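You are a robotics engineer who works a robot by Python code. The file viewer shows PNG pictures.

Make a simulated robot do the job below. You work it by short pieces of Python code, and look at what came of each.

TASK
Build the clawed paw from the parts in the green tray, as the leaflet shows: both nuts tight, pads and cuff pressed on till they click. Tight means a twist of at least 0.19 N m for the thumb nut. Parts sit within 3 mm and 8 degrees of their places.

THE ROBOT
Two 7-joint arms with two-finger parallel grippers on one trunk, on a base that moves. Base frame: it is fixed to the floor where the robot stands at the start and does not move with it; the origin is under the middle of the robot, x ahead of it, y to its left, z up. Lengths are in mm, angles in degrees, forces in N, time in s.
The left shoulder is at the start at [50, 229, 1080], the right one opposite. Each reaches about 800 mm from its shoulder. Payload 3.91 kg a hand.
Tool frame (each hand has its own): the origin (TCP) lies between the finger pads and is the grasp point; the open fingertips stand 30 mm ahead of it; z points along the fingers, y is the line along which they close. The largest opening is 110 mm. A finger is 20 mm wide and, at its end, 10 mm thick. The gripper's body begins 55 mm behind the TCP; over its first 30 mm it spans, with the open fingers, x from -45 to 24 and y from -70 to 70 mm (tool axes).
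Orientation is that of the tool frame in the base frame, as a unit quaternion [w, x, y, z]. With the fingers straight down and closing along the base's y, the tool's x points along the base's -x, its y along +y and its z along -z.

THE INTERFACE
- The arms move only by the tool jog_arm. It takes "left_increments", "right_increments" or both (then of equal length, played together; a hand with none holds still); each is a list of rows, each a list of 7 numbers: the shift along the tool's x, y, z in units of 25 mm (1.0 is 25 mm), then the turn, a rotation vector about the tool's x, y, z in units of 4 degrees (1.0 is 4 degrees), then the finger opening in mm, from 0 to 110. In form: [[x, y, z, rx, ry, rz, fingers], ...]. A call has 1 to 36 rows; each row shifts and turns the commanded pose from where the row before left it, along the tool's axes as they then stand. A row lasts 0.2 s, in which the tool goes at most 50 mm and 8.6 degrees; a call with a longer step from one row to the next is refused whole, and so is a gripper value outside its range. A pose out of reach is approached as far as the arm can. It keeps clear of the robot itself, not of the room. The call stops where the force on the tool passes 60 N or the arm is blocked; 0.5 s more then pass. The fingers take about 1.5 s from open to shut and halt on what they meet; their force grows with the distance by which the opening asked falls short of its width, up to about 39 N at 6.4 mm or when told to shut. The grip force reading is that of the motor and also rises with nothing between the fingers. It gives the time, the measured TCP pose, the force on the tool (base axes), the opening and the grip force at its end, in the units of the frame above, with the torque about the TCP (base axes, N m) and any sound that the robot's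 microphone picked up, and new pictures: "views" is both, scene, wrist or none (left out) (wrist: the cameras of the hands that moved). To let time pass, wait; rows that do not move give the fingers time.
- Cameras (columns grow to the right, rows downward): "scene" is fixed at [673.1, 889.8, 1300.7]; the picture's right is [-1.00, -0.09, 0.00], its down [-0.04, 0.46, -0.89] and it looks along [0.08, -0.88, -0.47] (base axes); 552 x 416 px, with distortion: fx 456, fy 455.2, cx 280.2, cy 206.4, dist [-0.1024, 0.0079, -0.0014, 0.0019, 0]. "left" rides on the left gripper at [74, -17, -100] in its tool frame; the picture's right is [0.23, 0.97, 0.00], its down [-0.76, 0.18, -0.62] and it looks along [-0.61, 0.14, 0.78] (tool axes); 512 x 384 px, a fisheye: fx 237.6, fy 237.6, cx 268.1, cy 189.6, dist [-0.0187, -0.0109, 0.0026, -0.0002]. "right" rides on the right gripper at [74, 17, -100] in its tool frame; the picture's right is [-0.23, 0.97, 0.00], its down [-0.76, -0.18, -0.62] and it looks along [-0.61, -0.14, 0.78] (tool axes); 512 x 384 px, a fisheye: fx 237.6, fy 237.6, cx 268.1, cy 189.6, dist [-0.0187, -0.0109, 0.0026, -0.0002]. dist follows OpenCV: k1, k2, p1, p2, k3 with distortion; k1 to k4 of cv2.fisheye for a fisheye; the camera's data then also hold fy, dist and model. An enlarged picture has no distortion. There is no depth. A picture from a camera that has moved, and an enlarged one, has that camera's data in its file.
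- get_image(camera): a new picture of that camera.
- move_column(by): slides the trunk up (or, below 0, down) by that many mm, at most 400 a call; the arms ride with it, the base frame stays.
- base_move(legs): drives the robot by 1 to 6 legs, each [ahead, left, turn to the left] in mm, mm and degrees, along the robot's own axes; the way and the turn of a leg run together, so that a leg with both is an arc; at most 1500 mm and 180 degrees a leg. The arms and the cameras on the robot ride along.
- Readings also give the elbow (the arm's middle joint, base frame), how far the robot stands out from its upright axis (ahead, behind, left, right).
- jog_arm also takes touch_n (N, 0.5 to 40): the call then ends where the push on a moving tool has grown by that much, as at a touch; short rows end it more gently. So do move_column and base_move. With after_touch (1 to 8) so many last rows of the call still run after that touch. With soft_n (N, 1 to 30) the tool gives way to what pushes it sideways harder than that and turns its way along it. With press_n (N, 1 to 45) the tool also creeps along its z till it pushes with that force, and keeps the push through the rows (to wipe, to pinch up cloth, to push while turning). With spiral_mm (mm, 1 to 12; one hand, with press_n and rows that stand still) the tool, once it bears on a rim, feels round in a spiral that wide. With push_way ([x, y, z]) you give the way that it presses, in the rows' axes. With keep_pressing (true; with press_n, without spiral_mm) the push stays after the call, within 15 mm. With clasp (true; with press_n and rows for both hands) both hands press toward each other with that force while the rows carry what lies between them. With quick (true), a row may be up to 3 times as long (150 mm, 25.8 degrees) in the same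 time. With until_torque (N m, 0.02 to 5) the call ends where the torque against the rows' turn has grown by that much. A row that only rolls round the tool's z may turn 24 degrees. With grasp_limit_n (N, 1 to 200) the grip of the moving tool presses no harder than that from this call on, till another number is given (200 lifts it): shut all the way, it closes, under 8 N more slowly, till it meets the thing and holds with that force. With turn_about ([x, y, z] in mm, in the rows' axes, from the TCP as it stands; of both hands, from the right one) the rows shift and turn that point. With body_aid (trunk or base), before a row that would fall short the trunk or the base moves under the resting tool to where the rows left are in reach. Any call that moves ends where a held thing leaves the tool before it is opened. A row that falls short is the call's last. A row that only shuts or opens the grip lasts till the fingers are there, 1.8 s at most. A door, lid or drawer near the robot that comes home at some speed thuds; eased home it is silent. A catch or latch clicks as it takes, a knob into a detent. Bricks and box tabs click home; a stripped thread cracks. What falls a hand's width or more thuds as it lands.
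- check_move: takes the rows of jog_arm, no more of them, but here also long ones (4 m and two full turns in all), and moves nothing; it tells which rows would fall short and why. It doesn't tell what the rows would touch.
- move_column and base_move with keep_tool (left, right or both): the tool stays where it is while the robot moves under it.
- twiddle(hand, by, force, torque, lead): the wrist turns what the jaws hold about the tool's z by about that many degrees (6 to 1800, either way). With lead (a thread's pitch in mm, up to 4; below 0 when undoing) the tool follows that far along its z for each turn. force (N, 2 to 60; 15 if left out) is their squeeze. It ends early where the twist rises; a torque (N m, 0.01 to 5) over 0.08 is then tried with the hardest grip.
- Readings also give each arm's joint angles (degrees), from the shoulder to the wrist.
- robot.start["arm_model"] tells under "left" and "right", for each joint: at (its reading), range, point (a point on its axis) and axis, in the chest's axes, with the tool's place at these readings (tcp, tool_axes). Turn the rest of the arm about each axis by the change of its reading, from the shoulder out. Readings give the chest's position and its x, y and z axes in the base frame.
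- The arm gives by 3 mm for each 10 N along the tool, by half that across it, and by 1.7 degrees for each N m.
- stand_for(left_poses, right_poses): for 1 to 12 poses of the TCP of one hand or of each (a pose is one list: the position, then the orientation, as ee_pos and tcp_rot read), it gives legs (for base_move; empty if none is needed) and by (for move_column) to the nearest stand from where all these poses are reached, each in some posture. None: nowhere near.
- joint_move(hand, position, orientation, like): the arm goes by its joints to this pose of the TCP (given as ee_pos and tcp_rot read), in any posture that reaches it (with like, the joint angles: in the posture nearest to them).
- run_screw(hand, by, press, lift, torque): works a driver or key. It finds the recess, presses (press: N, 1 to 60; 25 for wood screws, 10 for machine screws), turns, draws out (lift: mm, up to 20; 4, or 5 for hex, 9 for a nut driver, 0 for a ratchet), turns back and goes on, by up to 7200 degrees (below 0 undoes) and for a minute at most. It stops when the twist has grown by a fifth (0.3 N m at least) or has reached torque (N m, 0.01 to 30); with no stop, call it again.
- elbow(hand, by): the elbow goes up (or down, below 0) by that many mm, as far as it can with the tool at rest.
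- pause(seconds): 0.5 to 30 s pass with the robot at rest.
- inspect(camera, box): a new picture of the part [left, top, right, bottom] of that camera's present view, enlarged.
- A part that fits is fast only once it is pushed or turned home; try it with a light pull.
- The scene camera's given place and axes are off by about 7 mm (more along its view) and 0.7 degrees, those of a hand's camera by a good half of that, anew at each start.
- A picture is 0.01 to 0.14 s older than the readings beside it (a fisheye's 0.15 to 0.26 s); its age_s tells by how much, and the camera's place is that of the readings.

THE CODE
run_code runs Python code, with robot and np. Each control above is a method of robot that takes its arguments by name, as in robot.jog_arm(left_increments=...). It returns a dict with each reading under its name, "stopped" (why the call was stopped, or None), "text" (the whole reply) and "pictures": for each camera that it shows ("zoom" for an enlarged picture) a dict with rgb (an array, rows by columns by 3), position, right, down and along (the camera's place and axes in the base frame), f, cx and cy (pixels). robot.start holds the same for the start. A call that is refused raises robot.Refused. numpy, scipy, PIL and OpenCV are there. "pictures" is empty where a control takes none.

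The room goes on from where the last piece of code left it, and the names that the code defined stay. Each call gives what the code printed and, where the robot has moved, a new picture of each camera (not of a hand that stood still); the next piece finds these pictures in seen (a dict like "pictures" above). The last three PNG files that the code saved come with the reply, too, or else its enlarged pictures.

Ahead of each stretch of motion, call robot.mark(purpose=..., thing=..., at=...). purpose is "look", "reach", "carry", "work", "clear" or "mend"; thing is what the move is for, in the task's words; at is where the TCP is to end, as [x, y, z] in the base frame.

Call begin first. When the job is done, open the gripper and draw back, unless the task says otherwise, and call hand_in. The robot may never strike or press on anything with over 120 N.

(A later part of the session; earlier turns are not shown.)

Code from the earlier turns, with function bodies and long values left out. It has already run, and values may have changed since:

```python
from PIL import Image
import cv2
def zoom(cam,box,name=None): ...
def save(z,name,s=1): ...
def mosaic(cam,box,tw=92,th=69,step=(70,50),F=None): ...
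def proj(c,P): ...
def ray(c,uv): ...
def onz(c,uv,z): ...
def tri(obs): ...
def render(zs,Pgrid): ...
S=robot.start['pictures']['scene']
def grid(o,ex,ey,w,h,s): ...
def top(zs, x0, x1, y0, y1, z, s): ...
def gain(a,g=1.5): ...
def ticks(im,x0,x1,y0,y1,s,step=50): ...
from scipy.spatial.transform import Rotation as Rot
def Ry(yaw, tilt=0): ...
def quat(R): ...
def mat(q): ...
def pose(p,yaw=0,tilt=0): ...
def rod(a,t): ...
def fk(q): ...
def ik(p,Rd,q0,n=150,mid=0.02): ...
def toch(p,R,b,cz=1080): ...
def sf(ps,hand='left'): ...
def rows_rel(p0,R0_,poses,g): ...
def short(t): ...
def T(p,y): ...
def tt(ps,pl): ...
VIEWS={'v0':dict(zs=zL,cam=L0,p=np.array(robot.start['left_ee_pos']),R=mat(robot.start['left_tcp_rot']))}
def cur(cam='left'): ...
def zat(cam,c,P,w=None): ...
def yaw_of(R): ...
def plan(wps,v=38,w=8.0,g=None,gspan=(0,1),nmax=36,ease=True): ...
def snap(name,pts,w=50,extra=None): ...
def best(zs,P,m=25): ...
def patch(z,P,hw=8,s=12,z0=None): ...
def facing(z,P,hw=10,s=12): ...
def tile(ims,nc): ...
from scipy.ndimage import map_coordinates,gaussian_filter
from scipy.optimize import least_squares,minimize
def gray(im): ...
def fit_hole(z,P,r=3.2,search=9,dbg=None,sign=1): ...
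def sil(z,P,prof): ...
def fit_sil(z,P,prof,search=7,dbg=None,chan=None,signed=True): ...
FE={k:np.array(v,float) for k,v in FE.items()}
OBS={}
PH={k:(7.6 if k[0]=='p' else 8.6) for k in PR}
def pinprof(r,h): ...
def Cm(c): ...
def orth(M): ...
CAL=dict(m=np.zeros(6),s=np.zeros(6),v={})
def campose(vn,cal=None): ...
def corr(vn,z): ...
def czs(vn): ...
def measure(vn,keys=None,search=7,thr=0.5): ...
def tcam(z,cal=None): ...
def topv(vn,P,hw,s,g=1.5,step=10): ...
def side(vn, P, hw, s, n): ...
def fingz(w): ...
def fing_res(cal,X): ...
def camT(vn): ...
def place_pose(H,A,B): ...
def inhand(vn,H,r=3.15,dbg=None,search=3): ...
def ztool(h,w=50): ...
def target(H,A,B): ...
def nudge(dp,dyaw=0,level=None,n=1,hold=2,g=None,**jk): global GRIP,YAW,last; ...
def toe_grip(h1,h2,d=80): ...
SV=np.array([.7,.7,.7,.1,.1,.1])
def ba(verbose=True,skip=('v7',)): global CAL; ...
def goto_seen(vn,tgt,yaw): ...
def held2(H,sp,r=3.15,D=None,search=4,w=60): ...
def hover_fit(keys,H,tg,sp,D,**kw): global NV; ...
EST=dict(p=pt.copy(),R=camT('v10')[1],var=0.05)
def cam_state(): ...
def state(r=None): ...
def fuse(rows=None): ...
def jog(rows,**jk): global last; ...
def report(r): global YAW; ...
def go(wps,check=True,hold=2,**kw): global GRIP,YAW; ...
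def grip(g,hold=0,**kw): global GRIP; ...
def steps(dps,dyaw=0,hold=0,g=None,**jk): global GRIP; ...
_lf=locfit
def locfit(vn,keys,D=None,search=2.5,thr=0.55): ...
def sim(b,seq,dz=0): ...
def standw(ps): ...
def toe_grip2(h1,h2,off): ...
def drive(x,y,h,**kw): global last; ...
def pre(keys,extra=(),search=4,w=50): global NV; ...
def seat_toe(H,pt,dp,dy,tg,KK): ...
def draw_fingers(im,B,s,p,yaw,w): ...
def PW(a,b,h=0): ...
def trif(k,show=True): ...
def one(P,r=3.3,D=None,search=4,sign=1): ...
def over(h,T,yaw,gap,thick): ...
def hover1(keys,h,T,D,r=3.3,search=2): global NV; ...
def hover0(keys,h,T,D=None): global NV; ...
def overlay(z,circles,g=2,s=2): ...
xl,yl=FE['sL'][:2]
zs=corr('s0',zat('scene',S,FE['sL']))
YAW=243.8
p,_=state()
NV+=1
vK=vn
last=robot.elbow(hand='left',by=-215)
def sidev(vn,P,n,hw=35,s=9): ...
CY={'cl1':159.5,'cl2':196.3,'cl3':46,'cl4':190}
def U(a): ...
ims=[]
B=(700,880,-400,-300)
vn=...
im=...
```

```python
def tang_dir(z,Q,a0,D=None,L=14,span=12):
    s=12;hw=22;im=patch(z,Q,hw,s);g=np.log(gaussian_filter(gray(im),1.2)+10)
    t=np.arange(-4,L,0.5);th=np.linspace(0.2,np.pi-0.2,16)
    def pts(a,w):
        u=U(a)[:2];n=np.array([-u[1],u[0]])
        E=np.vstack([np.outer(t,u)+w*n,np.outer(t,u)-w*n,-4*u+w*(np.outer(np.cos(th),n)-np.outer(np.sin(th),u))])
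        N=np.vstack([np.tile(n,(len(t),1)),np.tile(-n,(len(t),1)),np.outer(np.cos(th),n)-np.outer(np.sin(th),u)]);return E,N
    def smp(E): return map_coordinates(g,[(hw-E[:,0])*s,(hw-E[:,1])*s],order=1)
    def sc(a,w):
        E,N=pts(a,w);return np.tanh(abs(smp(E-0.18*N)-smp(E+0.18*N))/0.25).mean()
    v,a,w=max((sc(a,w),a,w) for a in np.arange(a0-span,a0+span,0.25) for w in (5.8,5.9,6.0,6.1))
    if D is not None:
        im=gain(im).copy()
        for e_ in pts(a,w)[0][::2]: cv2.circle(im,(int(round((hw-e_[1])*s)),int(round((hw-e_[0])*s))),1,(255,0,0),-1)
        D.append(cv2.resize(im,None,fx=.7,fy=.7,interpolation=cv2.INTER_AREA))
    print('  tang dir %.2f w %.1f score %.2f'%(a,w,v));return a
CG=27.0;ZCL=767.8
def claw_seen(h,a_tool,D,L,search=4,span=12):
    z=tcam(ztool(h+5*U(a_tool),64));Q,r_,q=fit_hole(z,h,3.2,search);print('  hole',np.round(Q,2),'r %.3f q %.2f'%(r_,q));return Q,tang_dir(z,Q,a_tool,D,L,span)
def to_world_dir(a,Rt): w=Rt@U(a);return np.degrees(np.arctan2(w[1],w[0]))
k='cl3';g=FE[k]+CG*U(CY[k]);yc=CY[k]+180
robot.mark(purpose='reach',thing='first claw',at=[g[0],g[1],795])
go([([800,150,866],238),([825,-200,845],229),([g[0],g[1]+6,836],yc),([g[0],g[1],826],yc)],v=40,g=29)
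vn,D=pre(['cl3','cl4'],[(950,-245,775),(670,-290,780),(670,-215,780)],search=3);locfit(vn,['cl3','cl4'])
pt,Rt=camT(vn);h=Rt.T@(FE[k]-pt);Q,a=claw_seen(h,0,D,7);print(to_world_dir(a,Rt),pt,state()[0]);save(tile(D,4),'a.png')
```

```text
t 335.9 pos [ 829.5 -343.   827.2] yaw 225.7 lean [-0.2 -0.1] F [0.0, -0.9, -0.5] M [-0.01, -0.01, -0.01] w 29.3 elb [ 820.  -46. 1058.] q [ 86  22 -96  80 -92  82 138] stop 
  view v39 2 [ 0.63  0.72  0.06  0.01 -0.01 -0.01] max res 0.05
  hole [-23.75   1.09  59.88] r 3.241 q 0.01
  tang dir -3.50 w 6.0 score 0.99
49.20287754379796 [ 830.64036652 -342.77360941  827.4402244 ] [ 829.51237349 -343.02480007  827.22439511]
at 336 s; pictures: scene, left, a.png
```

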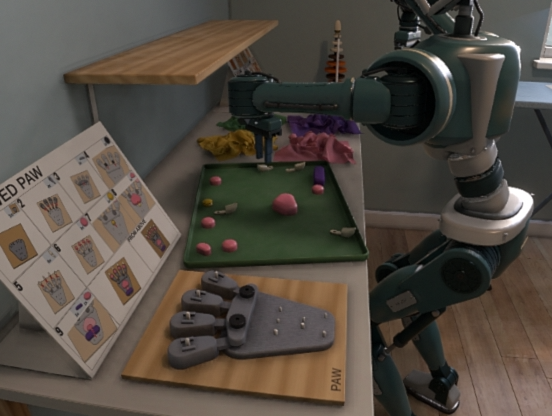

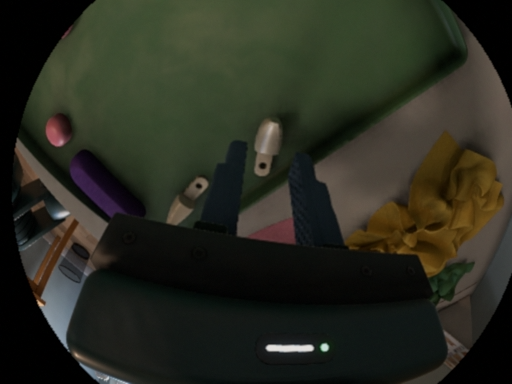

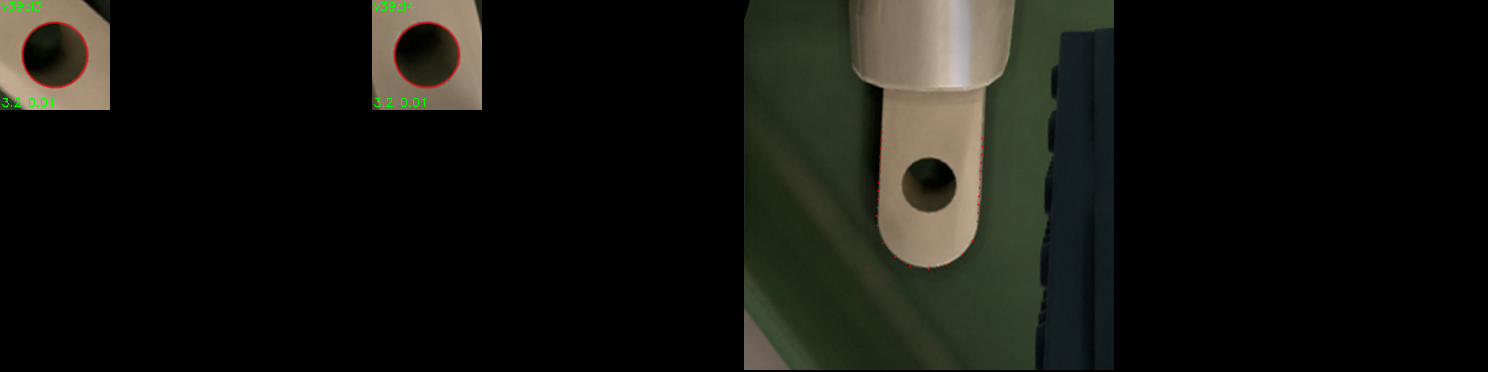

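```python
EST['p']=0.75*pt+0.25*EST['p']
def claw_grasp(k,adir,mode,keys):
    g=FE[k]+CG*U(adir);y=adir+(180 if mode=='tip' else 0);y+=360*round((YAW-y)/360)
    go([([g[0],g[1],815],y),([g[0],g[1],795],y)],v=18,hold=0)
    grip(0,hold=2)
    vn,D=pre(keys,search=3) if keys else (None,[])
    if keys: locfit(vn,keys)
    pt,Rt=state();h=Rt.T@(FE[k]-pt)
    Q,a=claw_seen(h,0 if mode=='tip' else 180,D,6 if mode=='tip' else 14,search=5);save(tile(D+[gain(ztool(Q/2+[0,0,12],100)['rgb'])],4),'a.png');return Q,a
Hc,ac=claw_grasp('cl3',49.2,'tip',['cl4'])
```

```text
t 337.1 pos [ 832.5 -340.2  795.1] yaw 229.2 lean [ 0.1 -0.1] F [-0.5, 0.4, 0.1] M [0.0, -0.01, -0.04] w 29.3 elb [ 822.  -47. 1045.] q [ 84  22 -98  79 -94  79 141] stop 
t 338.1 pos [ 832.5 -340.2  795.1] yaw 229.1 lean [ 0.2 -0.1] F [-0.3, 0.6, -0.1] M [-0.01, 0.01, -0.02] w 16.9 elb [ 822.  -47. 1045.] q [ 84  22 -98  79 -94  79 141] stop 
  view v40 1 [-0.31 -0.27  0.44 -0.01  0.01  0.  ] max res 0.01
  hole [-26.84  -0.37  27.46] r 3.254 q 0.01
  tang dir 0.00 w 5.9 score 0.56
at 338 s; pictures: scene, left
```

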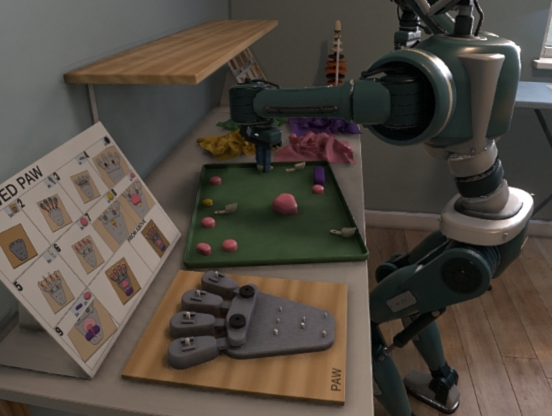

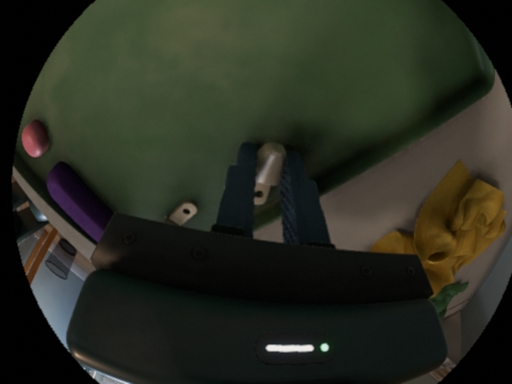

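```python
def save(z,name,s=1):
    a=z['rgb'] if isinstance(z,dict) else z
    s=min(s,1500/a.shape[1],1500/a.shape[0])
    if s!=1: a=cv2.resize(a,None,fx=s,fy=s,interpolation=cv2.INTER_CUBIC if s>1 else cv2.INTER_AREA)
    Image.fromarray(a).save(name)
D=[];claw_seen(Hc,0,D,6);ims=D+[gain(ztool(Hc/2+[0,0,12],100)['rgb'])]
keep=dict(EST)
_lf(vK,['mL','cL','uL','mC','cR'])
for i in '1234': FE['k'+i][2]=805.5;PH['k'+i]=14.0
VIEWS['s3']=dict(zs=[zat('scene',S,FE['k'+i]) for i in '1234'],cam=S)
D=measure(vK,['k1','k2','k3'],search=3,thr=0.5)+measure('v24',['k2','k3','k4'],search=3,thr=0.5)+measure('s3',['k1','k2','k3','k4'],search=3,thr=0.5)
for i in '1234':
    OBS.pop(('s2','k'+i),None);trif('k'+i);d=FE['k'+i]-FE['p%sa'%i];print('   ',np.hypot(*d[:2]),np.degrees(np.arctan2(d[1],d[0])),toe_grip(FE['p%sa'%i],FE['p%sb'%i])[1])
save(tile(ims,2),'a.png');save(tile(D,10),'b.png')
ims=[]
for vn,k in (('v24','k4'),('v24','k3'),(vK,'k1')):
    P=np.r_[FE[k][:2],804.6];im=gain(patch(best(czs(vn),P),P,16,12),2).copy();ims.append(im)
save(tile(ims,3),'c.png')
```

```text
hole [-26.81  -0.4   27.46] r 3.253 q 0.01
  tang dir 0.50 w 5.9 score 0.55
  view v38 2 [ 1.24  0.15  0.11 -0.   -0.    0.02] max res 0.09
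k1 [856.55 403.8  802.83] [('v38', 0.07), ('s3', 0.51)]
    78.82461517351821 21.257953614751035 21.16133191637117
k2 [870.35 347.3  804.54] [('v24', 0.55), ('v38', 0.58), ('s3', 0.48)]
    78.35114145097803 5.230636870365167 5.109715475522855
k3 [867.98 290.16 804.32] [('v24', 0.61), ('v38', 0.89), ('s3', 0.09)]
    78.65580017239871 -10.01040861098194 -10.489473556878227
k4 [848.69 234.2  804.24] [('v24', 0.03), ('s3', 0.4)]
    79.40945472273991 -26.760016913707872 -26.976952700902313
at 338 s; pictures: a.png, b.png, c.png
```

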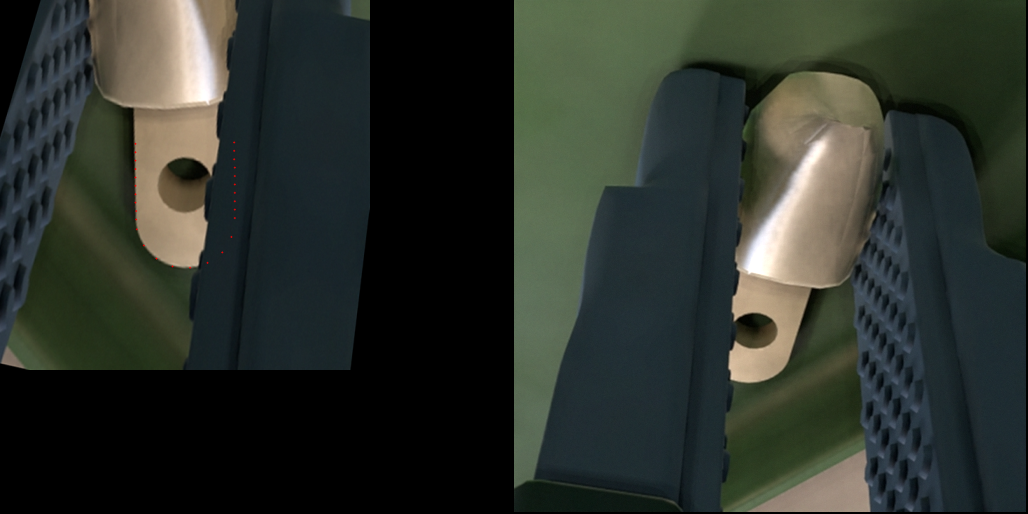

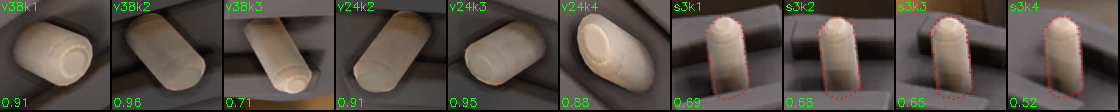

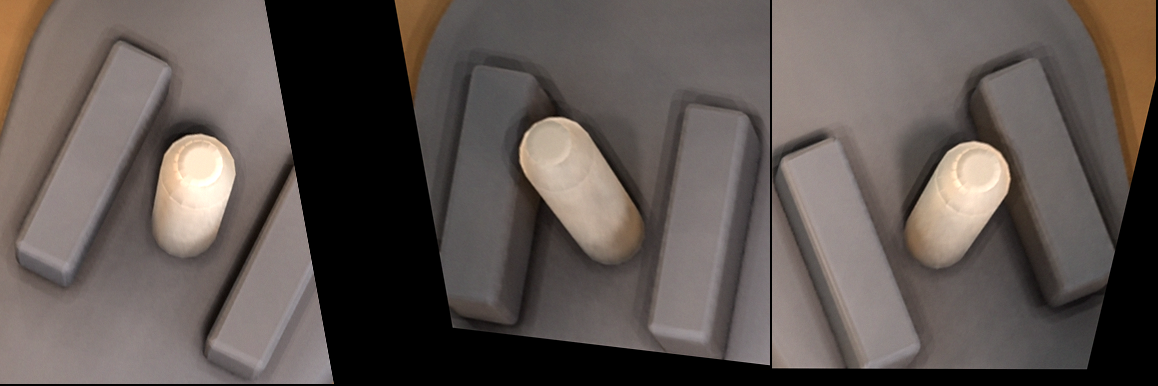

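```python
for vn,k in (('v24','k4'),('v24','k3'),('v24','k2'),(vK,'k1'),(vK,'k2'),('s3','k2')):
    z=best(czs(vn),FE[k]);print(vn,k,[(h,round(fit_sil(z,FE[k],pinprof(3.0,h),1.5)[1],2)) for h in (12,12.5,13,13.5,14,14.5,15)])
p,_=state()
robot.mark(purpose='carry',thing='first claw',at=[873,222,832])
go([([p[0],p[1]+3,830],YAW-1),([845,-100,842],200),([868,150,862],158)],v=40)
vn='v%d'%NV;NV+=1;vA=vn
FE['nR']=np.r_[FE['sR'][:2],815.8];FE['nL']=np.r_[FE['sL'][:2],815.8]
snap(vn,[FE[k] for k in ['k1','k2','k3','k4','nR','nL']])
D=measure(vn,['k1','k2','k3','k4','nR','nL'],search=4,thr=0.5);save(tile(D,10),'b.png')
D=[];claw_seen(Hc,0,D,6)
```

```text
v24 k4 [(12, np.float64(0.91)), (12.5, np.float64(0.93)), (13, np.float64(0.95)), (13.5, np.float64(0.95)), (14, np.float64(0.95)), (14.5, np.float64(0.93)), (15, np.float64(0.88))]
v24 k3 [(12, np.float64(0.87)), (12.5, np.float64(0.92)), (13, np.float64(0.94)), (13.5, np.float64(0.95)), (14, np.float64(0.95)), (14.5, np.float64(0.95)), (15, np.float64(0.88))]
v24 k2 [(12, np.float64(0.87)), (12.5, np.float64(0.9)), (13, np.float64(0.91)), (13.5, np.float64(0.91)), (14, np.float64(0.91)), (14.5, np.float64(0.89)), (15, np.float64(0.77))]
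v38 k1 [(12, np.float64(0.91)), (12.5, np.float64(0.94)), (13, np.float64(0.96)), (13.5, np.float64(0.96)), (14, np.float64(0.96)), (14.5, np.float64(0.95)), (15, np.float64(0.89))]
v38 k2 [(12, np.float64(0.91)), (12.5, np.float64(0.92)), (13, np.float64(0.96)), (13.5, np.float64(0.99)), (14, np.float64(0.98)), (14.5, np.float64(0.9)), (15, np.float64(0.69))]
s3 k2 [(12, np.float64(0.71)), (12.5, np.float64(0.66)), (13, np.float64(0.64)), (13.5, np.float64(0.67)), (14, np.float64(0.68)), (14.5, np.float64(0.68)), (15, np.float64(0.68))]
t 341.7 pos [867.7 150.1 863.3] yaw 158.0 lean [-0.   0.1] F [0.3, -0.1, -0.2] M [-0.04, -0.01, -0.02] w 16.9 elb [ 626.  327. 1079.] q [ 91 108 -96 114 -92  86  19] stop 
  hole [-26.74  -0.4   27.46] r 3.269 q 0.02
  tang dir 0.75 w 6.0 score 0.52
at 342 s; pictures: scene, left, b.png
```

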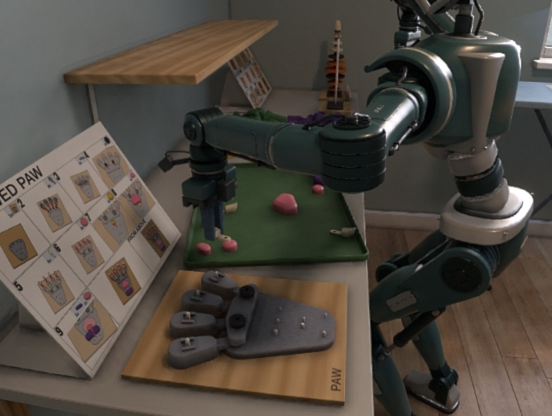

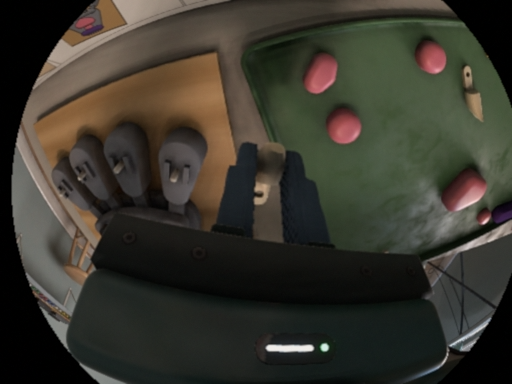

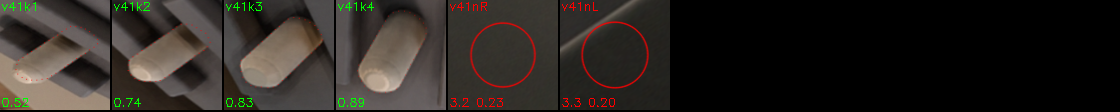

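```python
V=VIEWS[vA];V['zs']+=[zat('left',V['cam'],P,56) for P in [(905,98,775),(856,80,775),(920,-12,775),FE['cl2'],(745,-105,780)]]
for i in '1234':PH['k'+i]=13.6
def lba(views,keys,drop=()):
    """adjust some points and the views that see them; everything else stays"""
    ob=[(k,d) for k,d in OBS.items() if k[0] in views and k not in drop];vs=[v for v in views if v[0]!='s']
    X0=np.array([FE[k] for k in keys])
    def res(x,raw=False):
        cal=dict(CAL,v={v:x[6*i:6*i+6] for i,v in enumerate(vs)});X=dict(FE);X.update(zip(keys,x[6*len(vs):].reshape(-1,3)));cp={v:campose(v,cal) for v in views};o=[]
        for (v,k),d in ob:
            p,R=cp[v];w=R@d;dd=X[k]-p;e=dd-w*(dd@w)
            if raw:o.append(np.linalg.norm(e));continue
            e=e/(0.3 if v[0]=='s' else 0.12);o.append(e/np.sqrt(1+(np.linalg.norm(e)/3)**2)**0.8)
        if raw:return o
        kz=[X[k][2] for k in keys if k[0]=='k']
        return np.concatenate(o+[x[:6*len(vs)]/np.tile(SV,len(vs)),(x[6*len(vs):]-X0.ravel())/5,(np.array(kz)-np.mean(kz))/0.1 if kz else []])
    o=least_squares(res,np.r_[np.concatenate([CAL['v'].get(v,np.zeros(6)) for v in vs]),X0.ravel()])
    for i,v in enumerate(vs):CAL['v'][v]=o.x[6*i:6*i+6];print(' ',v,np.round(CAL['v'][v],2))
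    for k,x in zip(keys,o.x[6*len(vs):].reshape(-1,3)):FE[k]=x;print(' ',k,np.round(x,2))
    print('  res',[(v+k,round(float(e),2)) for ((v,k),d),e in zip(ob,res(o.x,True)) if e>0.2])
KP=['k1','k2','k3','k4']
for v in (vK,'v24','s3',vA): measure(v,KP,search=2.5,thr=0.55)
measure(vA,['cl2'],search=3)
lba([vK,'v24','s3',vA],KP)
TD={}
for i in '1234':
    d=FE['k'+i]-(FE['p%sa'%i]+FE['p%sb'%i])/2;TD[i]=np.degrees(np.arctan2(d[1],d[0]));print(i,np.hypot(*d[:2]),TD[i])
EST['p']=camT(vA)[0]*0.7+0.3*EST['p']
```

```text
v38 [ 1.44  0.73  0.78 -0.02 -0.04  0.1 ]
  v24 [ 1.84 -1.69 -1.07 -0.04  0.03 -0.01]
  v41 [-0.11 -1.07  0.1   0.01 -0.    0.03]
  k1 [856.5  404.64 804.26]
  k2 [870.65 347.45 804.23]
  k3 [867.98 290.21 804.3 ]
  k4 [848.25 234.47 804.33]
  res [('v24mR', 0.24), ('s3k1', 0.33)]
1 72.58912323823665 21.899315636249177
2 72.15806054220945 5.337607990304444
3 72.13989088409082 -9.926606367169265
4 72.38486004478032 -26.711883047345733
at 342 s; pictures: 964_zoom.png, 965_zoom.png, 966_zoom.png
```

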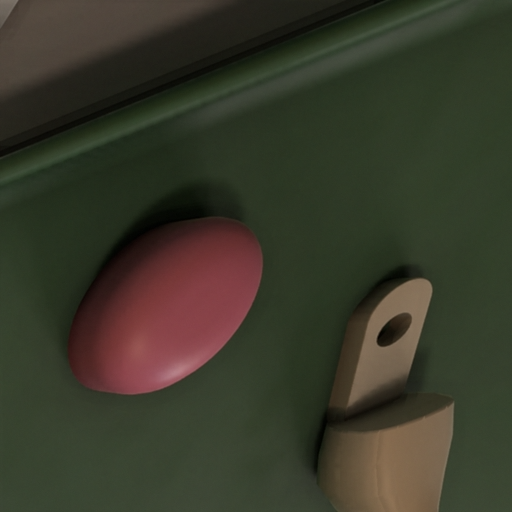

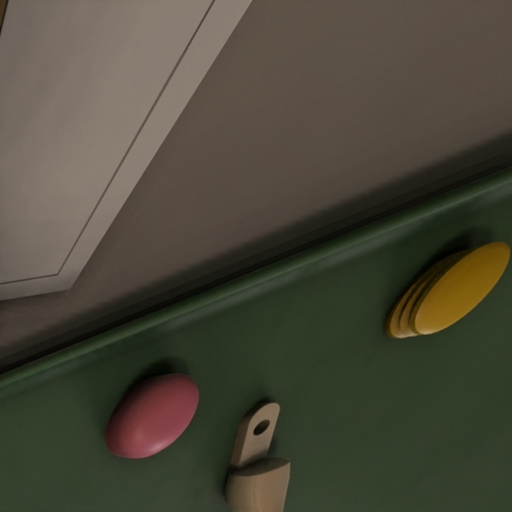

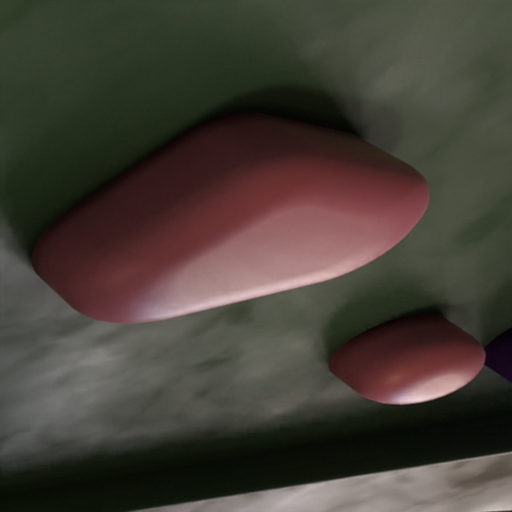

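```python
ZT=FE['k1'][2]-6.8
def ktop(i): return FE['k'+i]+[0,0,6.8]
def claw_check(i,H,a,mode,D):
    global NV
    vn='v%d'%NV;NV+=1;keys=[k for k in KP if k!='k'+i]+(['nR','nL','mL','mC','mR'] if mode=='tang' else [])
    snap(vn,[FE[k] for k in keys]);locfit(vn,keys,D,thr=0.65);pt,Rt=camT(vn)
    Q,a=claw_seen(H,a,D,6 if mode=='tip' else 14,search=2,span=5)
    W=pt+Rt@Q;e=ktop(i)-W;dy=(TD[i]-to_world_dir(a,Rt)+180)%360-180
    zs=corr('s0',zat('scene',S,W+[8,0,-3]))
    Ws,r_,q=fit_hole(zs,W,3.2,3,D)
    print('  tool',np.round(pt,2),'lean',np.round(Rt[:2,2]*57.3,2),'err',np.round(e,2),'dyaw %.2f'%dy,'| scene hole - hand hole',np.round(Ws-W,2),'q %.2f'%q)
    return Q,a,pt,e,dy,overlay(zs,[(ktop(i),1.7),(W,3.2)],g=1.6,s=1.5)
def turn_about_hole(H,dy):
    pt,Rt=state();v=Rt@H;return v-Rot.from_euler('z',dy,degrees=True).as_matrix()@v
ac=0.5;y=TD['4']+180+ac;tp=over(Hc,ktop('4'),y,4,5)
go([([tp[0],tp[1]-6,857],y),(tp,y)],v=30)
D=[];Hc,ac,pt,e,dy,im=claw_check('4',Hc,ac,'tip',D);save(tile([d[:110,:110] if d.shape[0]==110 else cv2.resize(d,(220,220)) for d in D],6),'a.png');save(im,'b.png')
```

```text
t 343.3 pos [872.  223.  847.2] yaw 153.9 lean [-0.1  0.1] F [-0.3, -0.1, -0.4] M [-0.01, 0.04, 0.03] w 16.9 elb [ 600.  341. 1076.] q [ 90 114 -98 106 -92  82   1] stop 
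  view v42 2 [ 1.23  0.27 -0.43 -0.   -0.02 -0.02] max res 0.04
  hole [-26.74  -0.38  27.46] r 3.262 q 0.01
  tang dir 1.00 w 5.9 score 0.51
  tool [873.06 223.81 846.26] lean [-0.28  0.07] err [-0.81 -1.42 -7.8 ] dyaw 0.24 | scene hole - hand hole [ 0.74 -0.96  0.  ] q 0.03
at 343 s; pictures: scene, left, a.png, b.png
```

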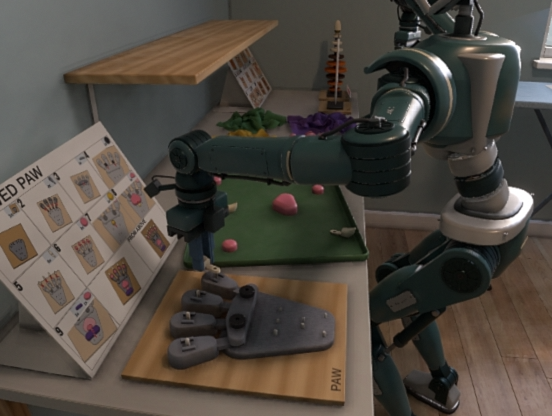

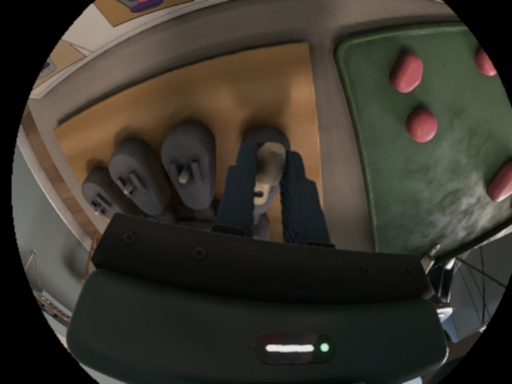

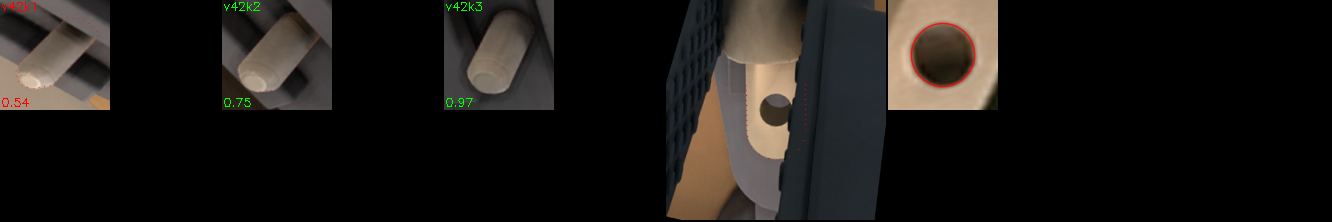

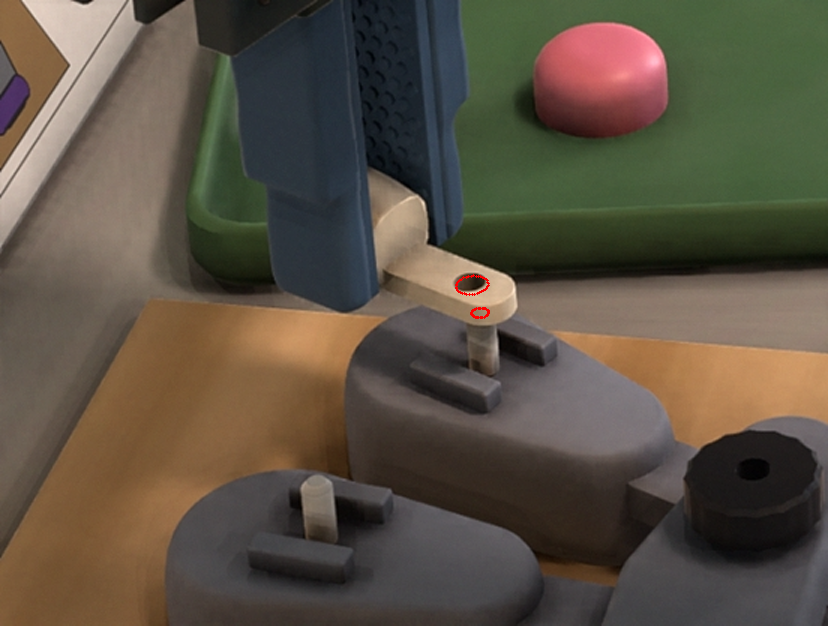

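```python
def claw_check(i,H,a,mode,D):
    global NV
    vn='v%d'%NV;NV+=1;keys=[k for k in KP if k!='k'+i and k not in DONE]+(['nR','nL','mL','mC','mR'] if mode=='tang' else [])
    snap(vn,[FE[k] for k in keys]);locfit(vn,keys,D,thr=0.65);pt,Rt=camT(vn)
    Q,a=claw_seen(H,a,D,6 if mode=='tip' else 14,search=2,span=5)
    W=pt+Rt@Q;dy=(TD[i]-to_world_dir(a,Rt)+180)%360-180
    zs=corr('s0',zat('scene',S,W+[8,0,-3]))
    Ws,r_,q=fit_hole(zs,W,3.2,3,D);pc=campose(vn)[0];W2=W
    if q<0.07 and 2.8<r_<3.5:
        d1=(W-pc)/np.linalg.norm(W-pc);d2=Ws-zs['position'];d2/=np.linalg.norm(d2)
        M1=(np.eye(3)-np.outer(d1,d1))/0.2**2+np.outer(d1,d1)/0.8**2;M2=(np.eye(3)-np.outer(d2,d2))/0.3**2
        W2=np.linalg.solve(M1+M2,M1@W+M2@Ws)
    e=ktop(i)-W2
    print('  tool',np.round(pt,2),'lean',np.round(Rt[:2,2]*57.3,2),'err',np.round(e,2),'dyaw %.2f'%dy,'| scene shift',np.round(W2-W,2),'q %.2f'%q)
    return Q,a,pt,e,dy,overlay(zs,[(ktop(i),1.7),(W2,3.2)],g=1.6,s=1.5)
DONE=[]
def small(D): return tile([d if d.shape[0]==110 else cv2.resize(d,(220,220)) for d in D],8)
def claw_seat(i,H,a,mode,e,dy,first=True):
    D=[]
    if first:
        steps([np.r_[e[:2]*0.9,min(0,e[2]+6.5)]+turn_about_hole(H,dy)],dy,hold=2)
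        H,a,pt,e,dy,im=claw_check(i,H,a,mode,D)
    if np.hypot(*e[:2])<0.95:
        dz=e[2]-8.6
        steps([np.r_[e[:2]*0.75,-0.4]+turn_about_hole(H,dy)]+[[0,0,-1.5]]*2+[[0,0,(dz+3.4-0.3)/5]]*5,dy,hold=2,touch_n=5)
        if last['stopped']: robot.pause(seconds=0.5)
        pt,Rt=state();zs=corr('s0',zat('scene',S,ktop(i)+[8,0,-3]));im=cv2.resize(gain(zs['rgb'],1.6),None,fx=1.3,fy=1.3)
    else: print('not lowered')
    save(tile([im,gain(ztool(H/2+[0,0,12],100)['rgb'])],2),'b.png');return H,a,e,dy
Hc,ac,e,dy=claw_seat('4',Hc,0.7,'tip',np.array([-1.2,-1.25,-8.3]),0.1)
```

```text
t 344.0 pos [870.9 222.3 845.3] yaw 154.0 lean [-0.1  0.1] F [0.3, 0.3, -0.5] M [0.0, 0.03, -0.04] w 16.9 elb [ 600.  341. 1076.] q [ 90 114 -98 106 -92  82   1] stop 
  view v43 2 [ 1.22 -0.51 -0.99 -0.02 -0.02 -0.01] max res 0.02
  hole [-26.73  -0.38  27.46] r 3.265 q 0.01
  tang dir 0.95 w 5.9 score 0.51
  tool [871.91 222.51 844.1 ] lean [-0.26  0.16] err [-0.27  0.02 -6.44] dyaw 0.30 | scene shift [ 0.57 -0.22  0.79] q 0.03
t 346.2 pos [870.7 222.4 829.9] yaw 154.2 lean [-0.2  0.1] F [0.1, -0.3, -0.6] M [-0.02, 0.01, 0.0] w 16.9 elb [ 600.  337. 1080.] q [  89  113 -101  106  -93   79    1] stop
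at 346 s; pictures: scene, left, b.png
```

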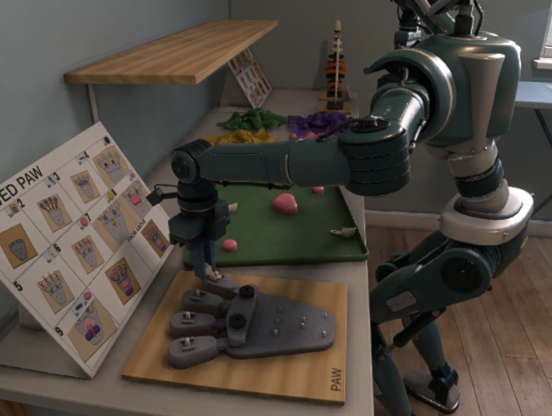

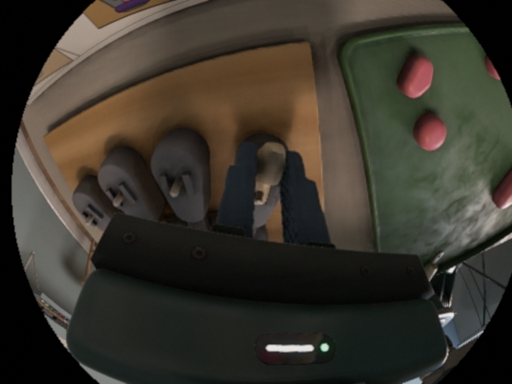

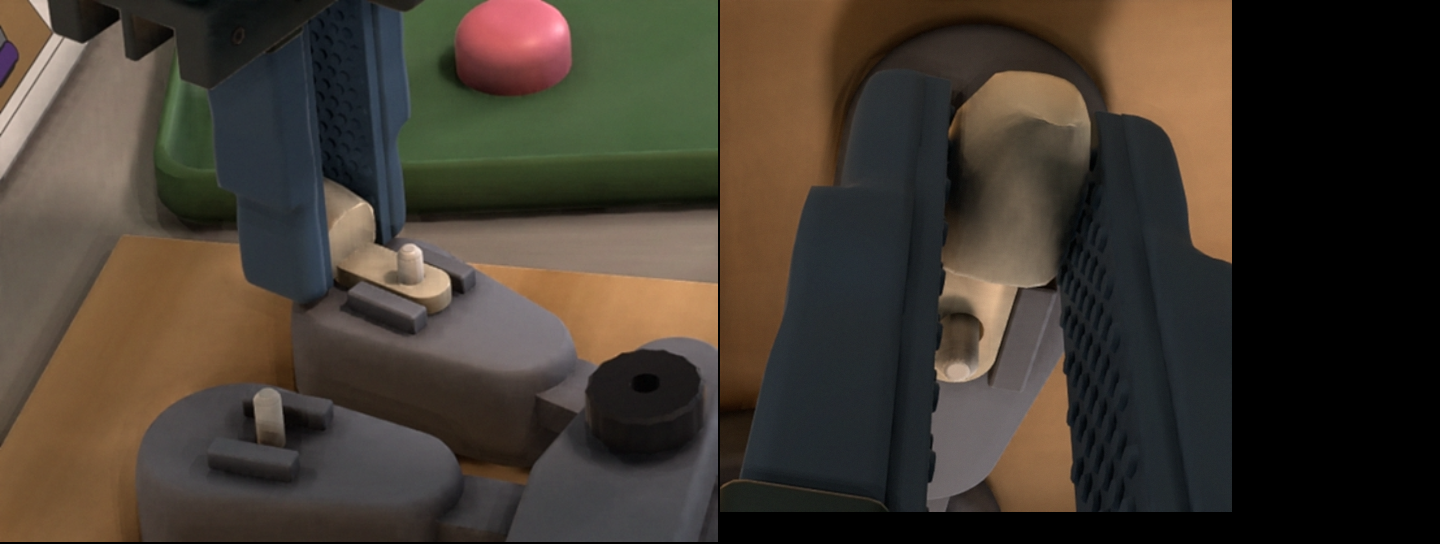

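```python
def release(thing,w,z,down=0.0):
    p,_=state();robot.mark(purpose='clear',thing=thing,at=[p[0],p[1],z])
    if down: steps([[0,0,-down]])
    grip(w);go([([p[0],p[1],z],YAW)],v=28,hold=0,ease=False)
release('first claw',27,868,0.7)
k='cl4';g=FE[k]+CG*U(CY[k]);yc=CY[k]
robot.mark(purpose='reach',thing='second claw',at=[g[0],g[1],795])
go([([830,0,862],168),([760,-240,845],184),([g[0]+1,g[1]+6,836],yc),([g[0],g[1],826],yc)],v=40,g=29)
vn,D=pre(['cl4','cl2'],[(670,-290,780),(670,-330,780),(670,-250,780),(670,-210,780),(950,-245,775)],search=3);locfit(vn,['cl4','cl2']);vC4=vn
pt,Rt=camT(vn);h=Rt.T@(FE[k]-pt);Q,a=claw_seen(h,180,D,14);adir=to_world_dir(a,Rt)%360;print(adir,pt,state()[0])
zs=zat('scene',S,ktop('4')+[15,0,0]);save(tile([gain(zs['rgb']),D[-1]],2),'a.png')
```

```text
t 346.5 pos [870.7 222.4 829.4] yaw 154.1 lean [-0.2  0.1] F [-0.9, -0.7, -0.2] M [0.03, 0.03, -0.02] w 16.9 elb [ 600.  337. 1080.] q [  89  113 -101  106  -93   79    1] stop 
t 347.1 pos [870.7 222.4 829.5] yaw 154.1 lean [-0.2  0.1] F [-0.3, 0.1, -0.5] M [0.0, -0.03, 0.0] w 26.6 elb [ 600.  337. 1080.] q [  89  113 -101  106  -93   79    1] stop 
t 347.9 pos [871.2 221.8 867.6] yaw 154.1 lean [0.1 0.1] F [0.2, 0.4, 0.0] M [0.0, -0.01, -0.03] w 26.6 elb [ 596.  340. 1079.] q [ 92 114 -96 107 -92  86   1] stop 
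t 351.8 pos [ 729.9 -352.7  826.2] yaw 190.1 lean [-0.  0.] F [0.8, 1.2, 0.0] M [-0.03, 0.0, -0.02] w 28.7 elb [ 813.  -66. 1056.] q [ 85  18 -96  93 -96  83 120] stop 
  view v44 1 [ 1.72 -0.18 -0.48 -0.   -0.03  0.01] max res 0.04
  hole [25.55  0.34 57.76] r 3.251 q 0.01
  tang dir 177.00 w 6.1 score 0.98
193.1141036849693 [ 731.42386511 -352.53951582  825.62302069] [ 729.86292358 -352.70338159  826.18941535]
at 352 s; pictures: scene, left, a.png
```

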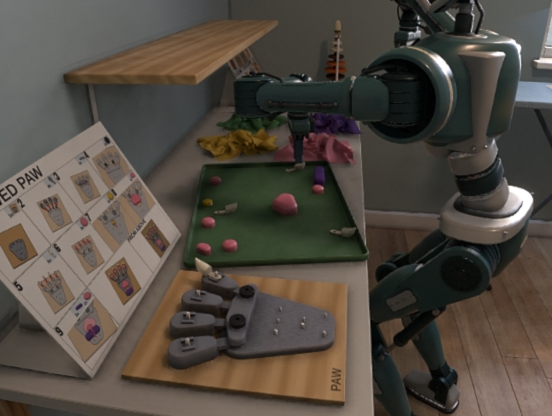

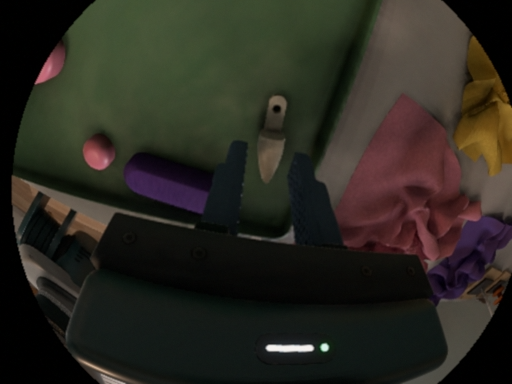

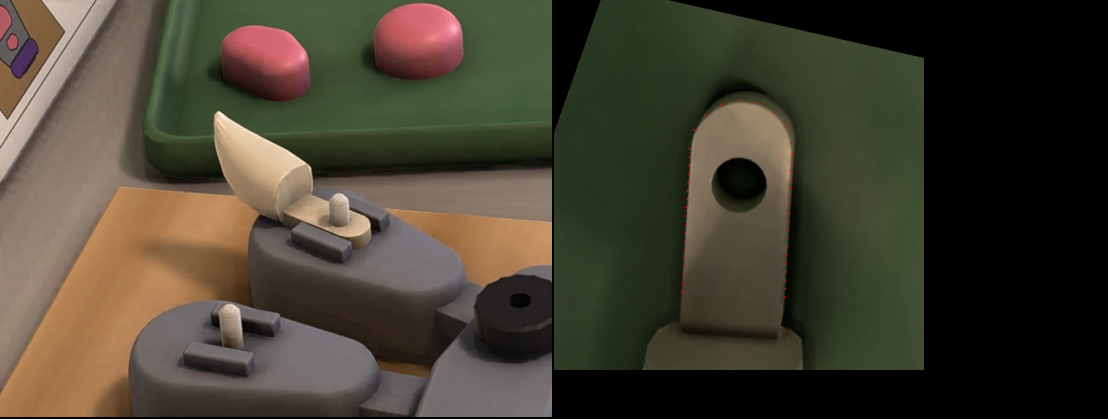

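```python
EST['p']=0.8*pt+0.2*EST['p']
Hc,ac=claw_grasp('cl4',193.1,'tang',[])
y=TD['1']+(ac-180);tp=over(Hc,ktop('1'),y,4.5,5);p,_=state();print(y,tp)
robot.mark(purpose='carry',thing='second claw',at=[tp[0],tp[1],830])
go([([p[0]+1,p[1]+3,832],YAW-1),([800,-100,850],135),([850,200,876],62),([tp[0]-2,tp[1]-12,866],y+2),(tp,y)],v=40,w=8.3)
D=[];Hc,ac,pt,e,dy,im=claw_check('1',Hc,ac,'tang',D);save(small(D),'a.png');save(im,'b.png')
```

```text
t 353.0 pos [ 730.7 -354.9  794.7] yaw 193.1 lean [-0.1  0.1] F [0.0, -0.4, 0.1] M [0.02, -0.02, 0.0] w 28.7 elb [ 808.  -71. 1040.] q [ 82  17 -98  91 -98  80 122] stop 
t 354.2 pos [ 730.8 -355.   794.6] yaw 193.1 lean [-0.1  0.1] F [-0.6, 0.0, -0.5] M [-0.01, -0.02, -0.01] w 16.8 elb [ 808.  -71. 1040.] q [ 82  17 -98  91 -98  80 122] stop 
  hole [26.37 -0.32 26.78] r 3.226 q 0.02
  tang dir 180.75 w 6.1 score 0.91
22.649315636249177 [880.70969566 415.08760787 847.34222658]
t 359.7 pos [880.3 415.6 847. ] yaw 22.7 lean [ 0.  -0.1] F [1.1, 1.4, 0.5] M [-0.02, -0.01, -0.04] w 16.8 elb [ 588.  339. 1074.] q [  92  115  -99   70  -88   83 -168] stop 
  view v45 2 [-0.16 -0.31 -0.68 -0.    0.01  0.01] max res 0.06
  hole [26.39 -0.21 26.78] r 3.234 q 0.02
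  tang dir 181.00 w 6.1 score 0.67
  tool [879.94 415.78 846.  ] lean [-0.01 -0.15] err [ 0.9  -0.56 -8.63] dyaw 0.20 | scene shift [-0.07 -0.14  0.45] q 0.03
at 360 s; pictures: scene, left, a.png, b.png
```

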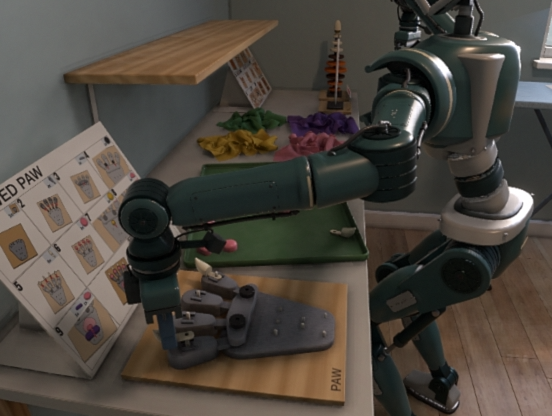

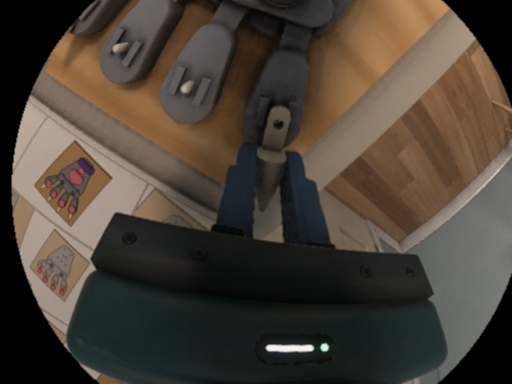

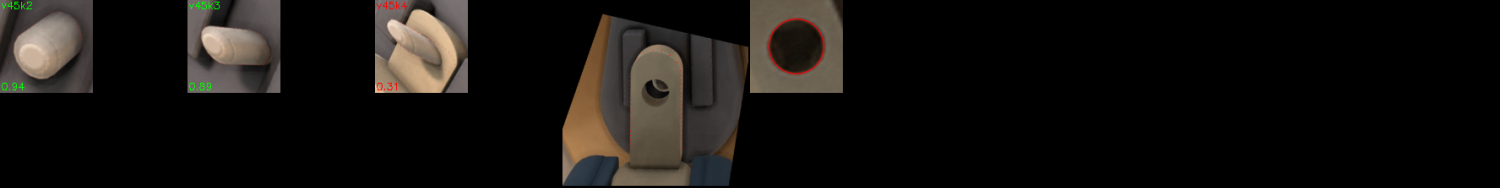

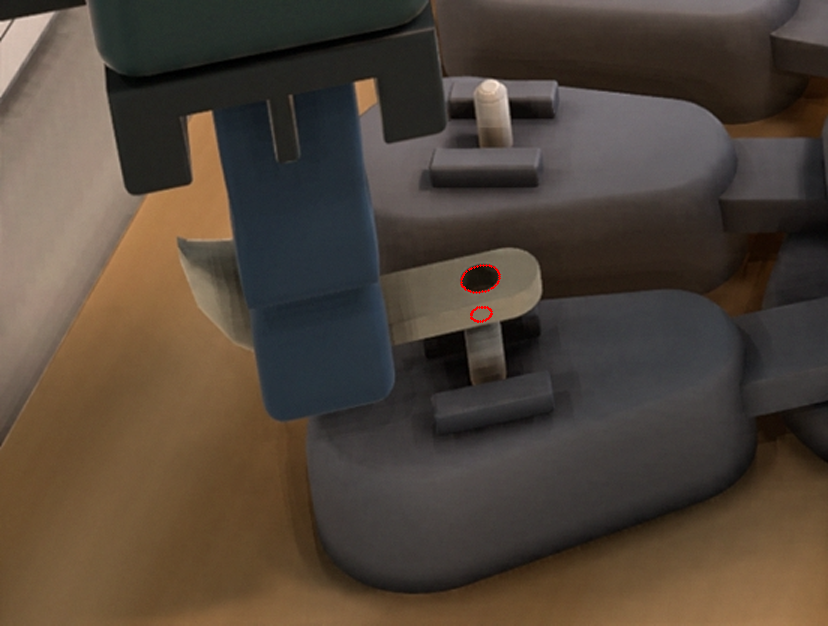

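```python
DONE=['k4']
Hc,ac,e,dy=claw_seat('1',Hc,ac,'tang',e,dy)
```

```text
t 360.4 pos [880.9 415.3 844.2] yaw 22.8 lean [ 0.  -0.1] F [0.2, 0.1, 0.2] M [0.02, 0.02, -0.02] w 16.8 elb [ 593.  340. 1073.] q [  92  115 -100   70  -88   82 -168] stop 
  view v46 2 [-0.33 -0.49 -0.82 -0.01  0.01  0.01] max res 0.08
  hole [26.37 -0.2  26.78] r 3.237 q 0.01
  tang dir 181.00 w 6.1 score 0.68
  tool [880.96 415.62 842.55] lean [ 0.07 -0.14] err [-0.08 -0.38 -5.35] dyaw 0.28 | scene shift [-0.15 -0.2   0.65] q 0.02
t 361.9 pos [880.7 415.2 841.4] yaw 23.1 lean [ 0. -0.] F [-0.4, 1.9, 1.5] M [0.01, 0.05, -0.04] w 16.8 elb [ 591.  341. 1072.] q [  94  115 -101   70  -89   83 -168] stop stopped in row 5 (left hand): the force on the tool changed by as much as was asked; the commanded pose now li
at 362 s; pictures: scene, left, b.png
```

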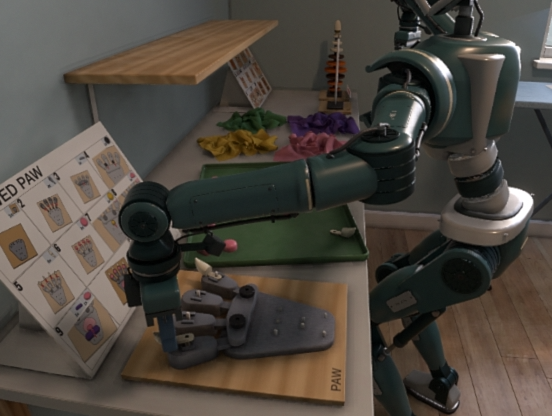

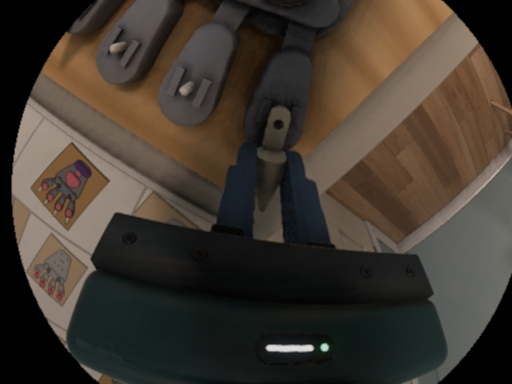

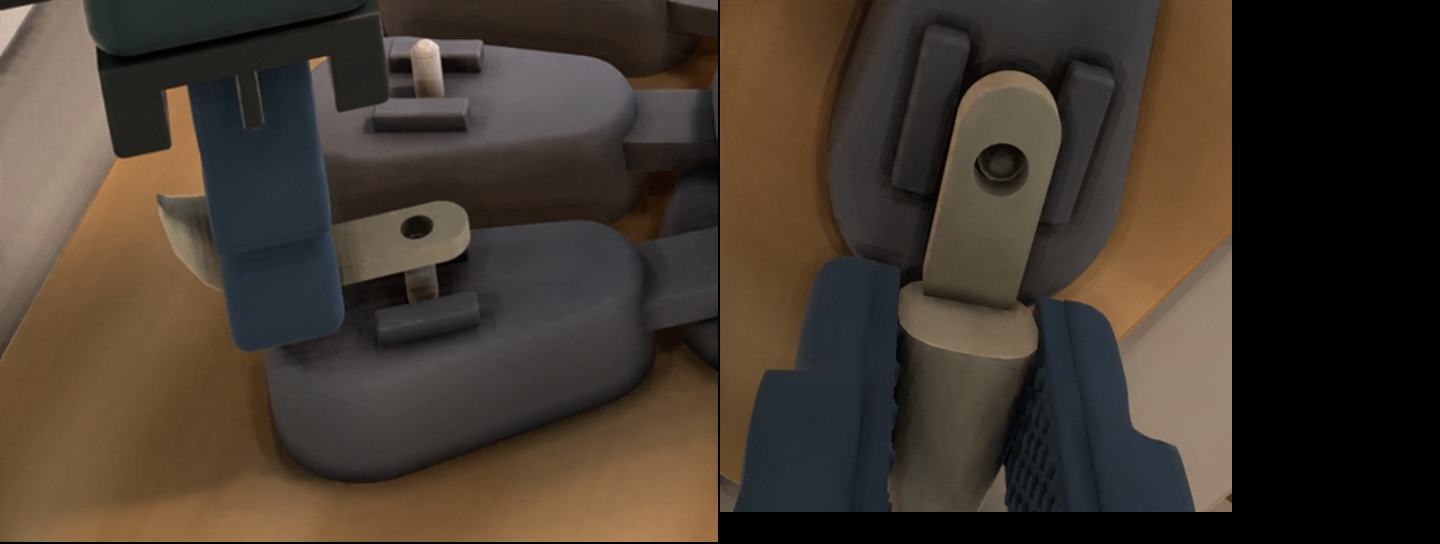

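```python
last=robot.pause(seconds=0.5);print(last['left_contact_force'],last['left_mean force'] if 'left_mean force' in last else '')
D=[];Hc,ac,pt,e,dy,im=claw_check('1',Hc,ac,'tang',D)
dz=e[2]-8.6
steps([[0,0.6,0]]+[[0,0,(dz-0.6)/6]]*6,hold=2,touch_n=8)
zs=corr('s0',zat('scene',S,ktop('1')+[8,0,-3]));im=cv2.resize(gain(zs['rgb'],1.6),None,fx=1.3,fy=1.3)
save(tile([im,gain(ztool(Hc/2+[0,0,12],100)['rgb'])],2),'b.png')
```

```text
[-0.6, 1.9, 0.9] [-0.68, 2.51, 1.77]
  view v47 2 [-0.22 -0.04 -0.63 -0.    0.01  0.02] max res 0.08
  hole [26.38 -0.18 26.78] r 3.224 q 0.02
  tang dir 181.00 w 6.1 score 0.71
  tool [880.57 414.66 840.78] lean [0.04 0.1 ] err [ 0.18  0.52 -3.23] dyaw -0.15 | scene shift [-0.06 -0.1   0.32] q 0.02
t 364.9 pos [880.4 415.7 828.9] yaw 23.0 lean [0. 0.] F [0.5, 2.8, 1.5] M [0.12, 0.0, -0.12] w 16.8 elb [ 592.  340. 1068.] q [  94  115 -103   70  -88   80 -168] stop
at 365 s; pictures: scene, left, b.png
```

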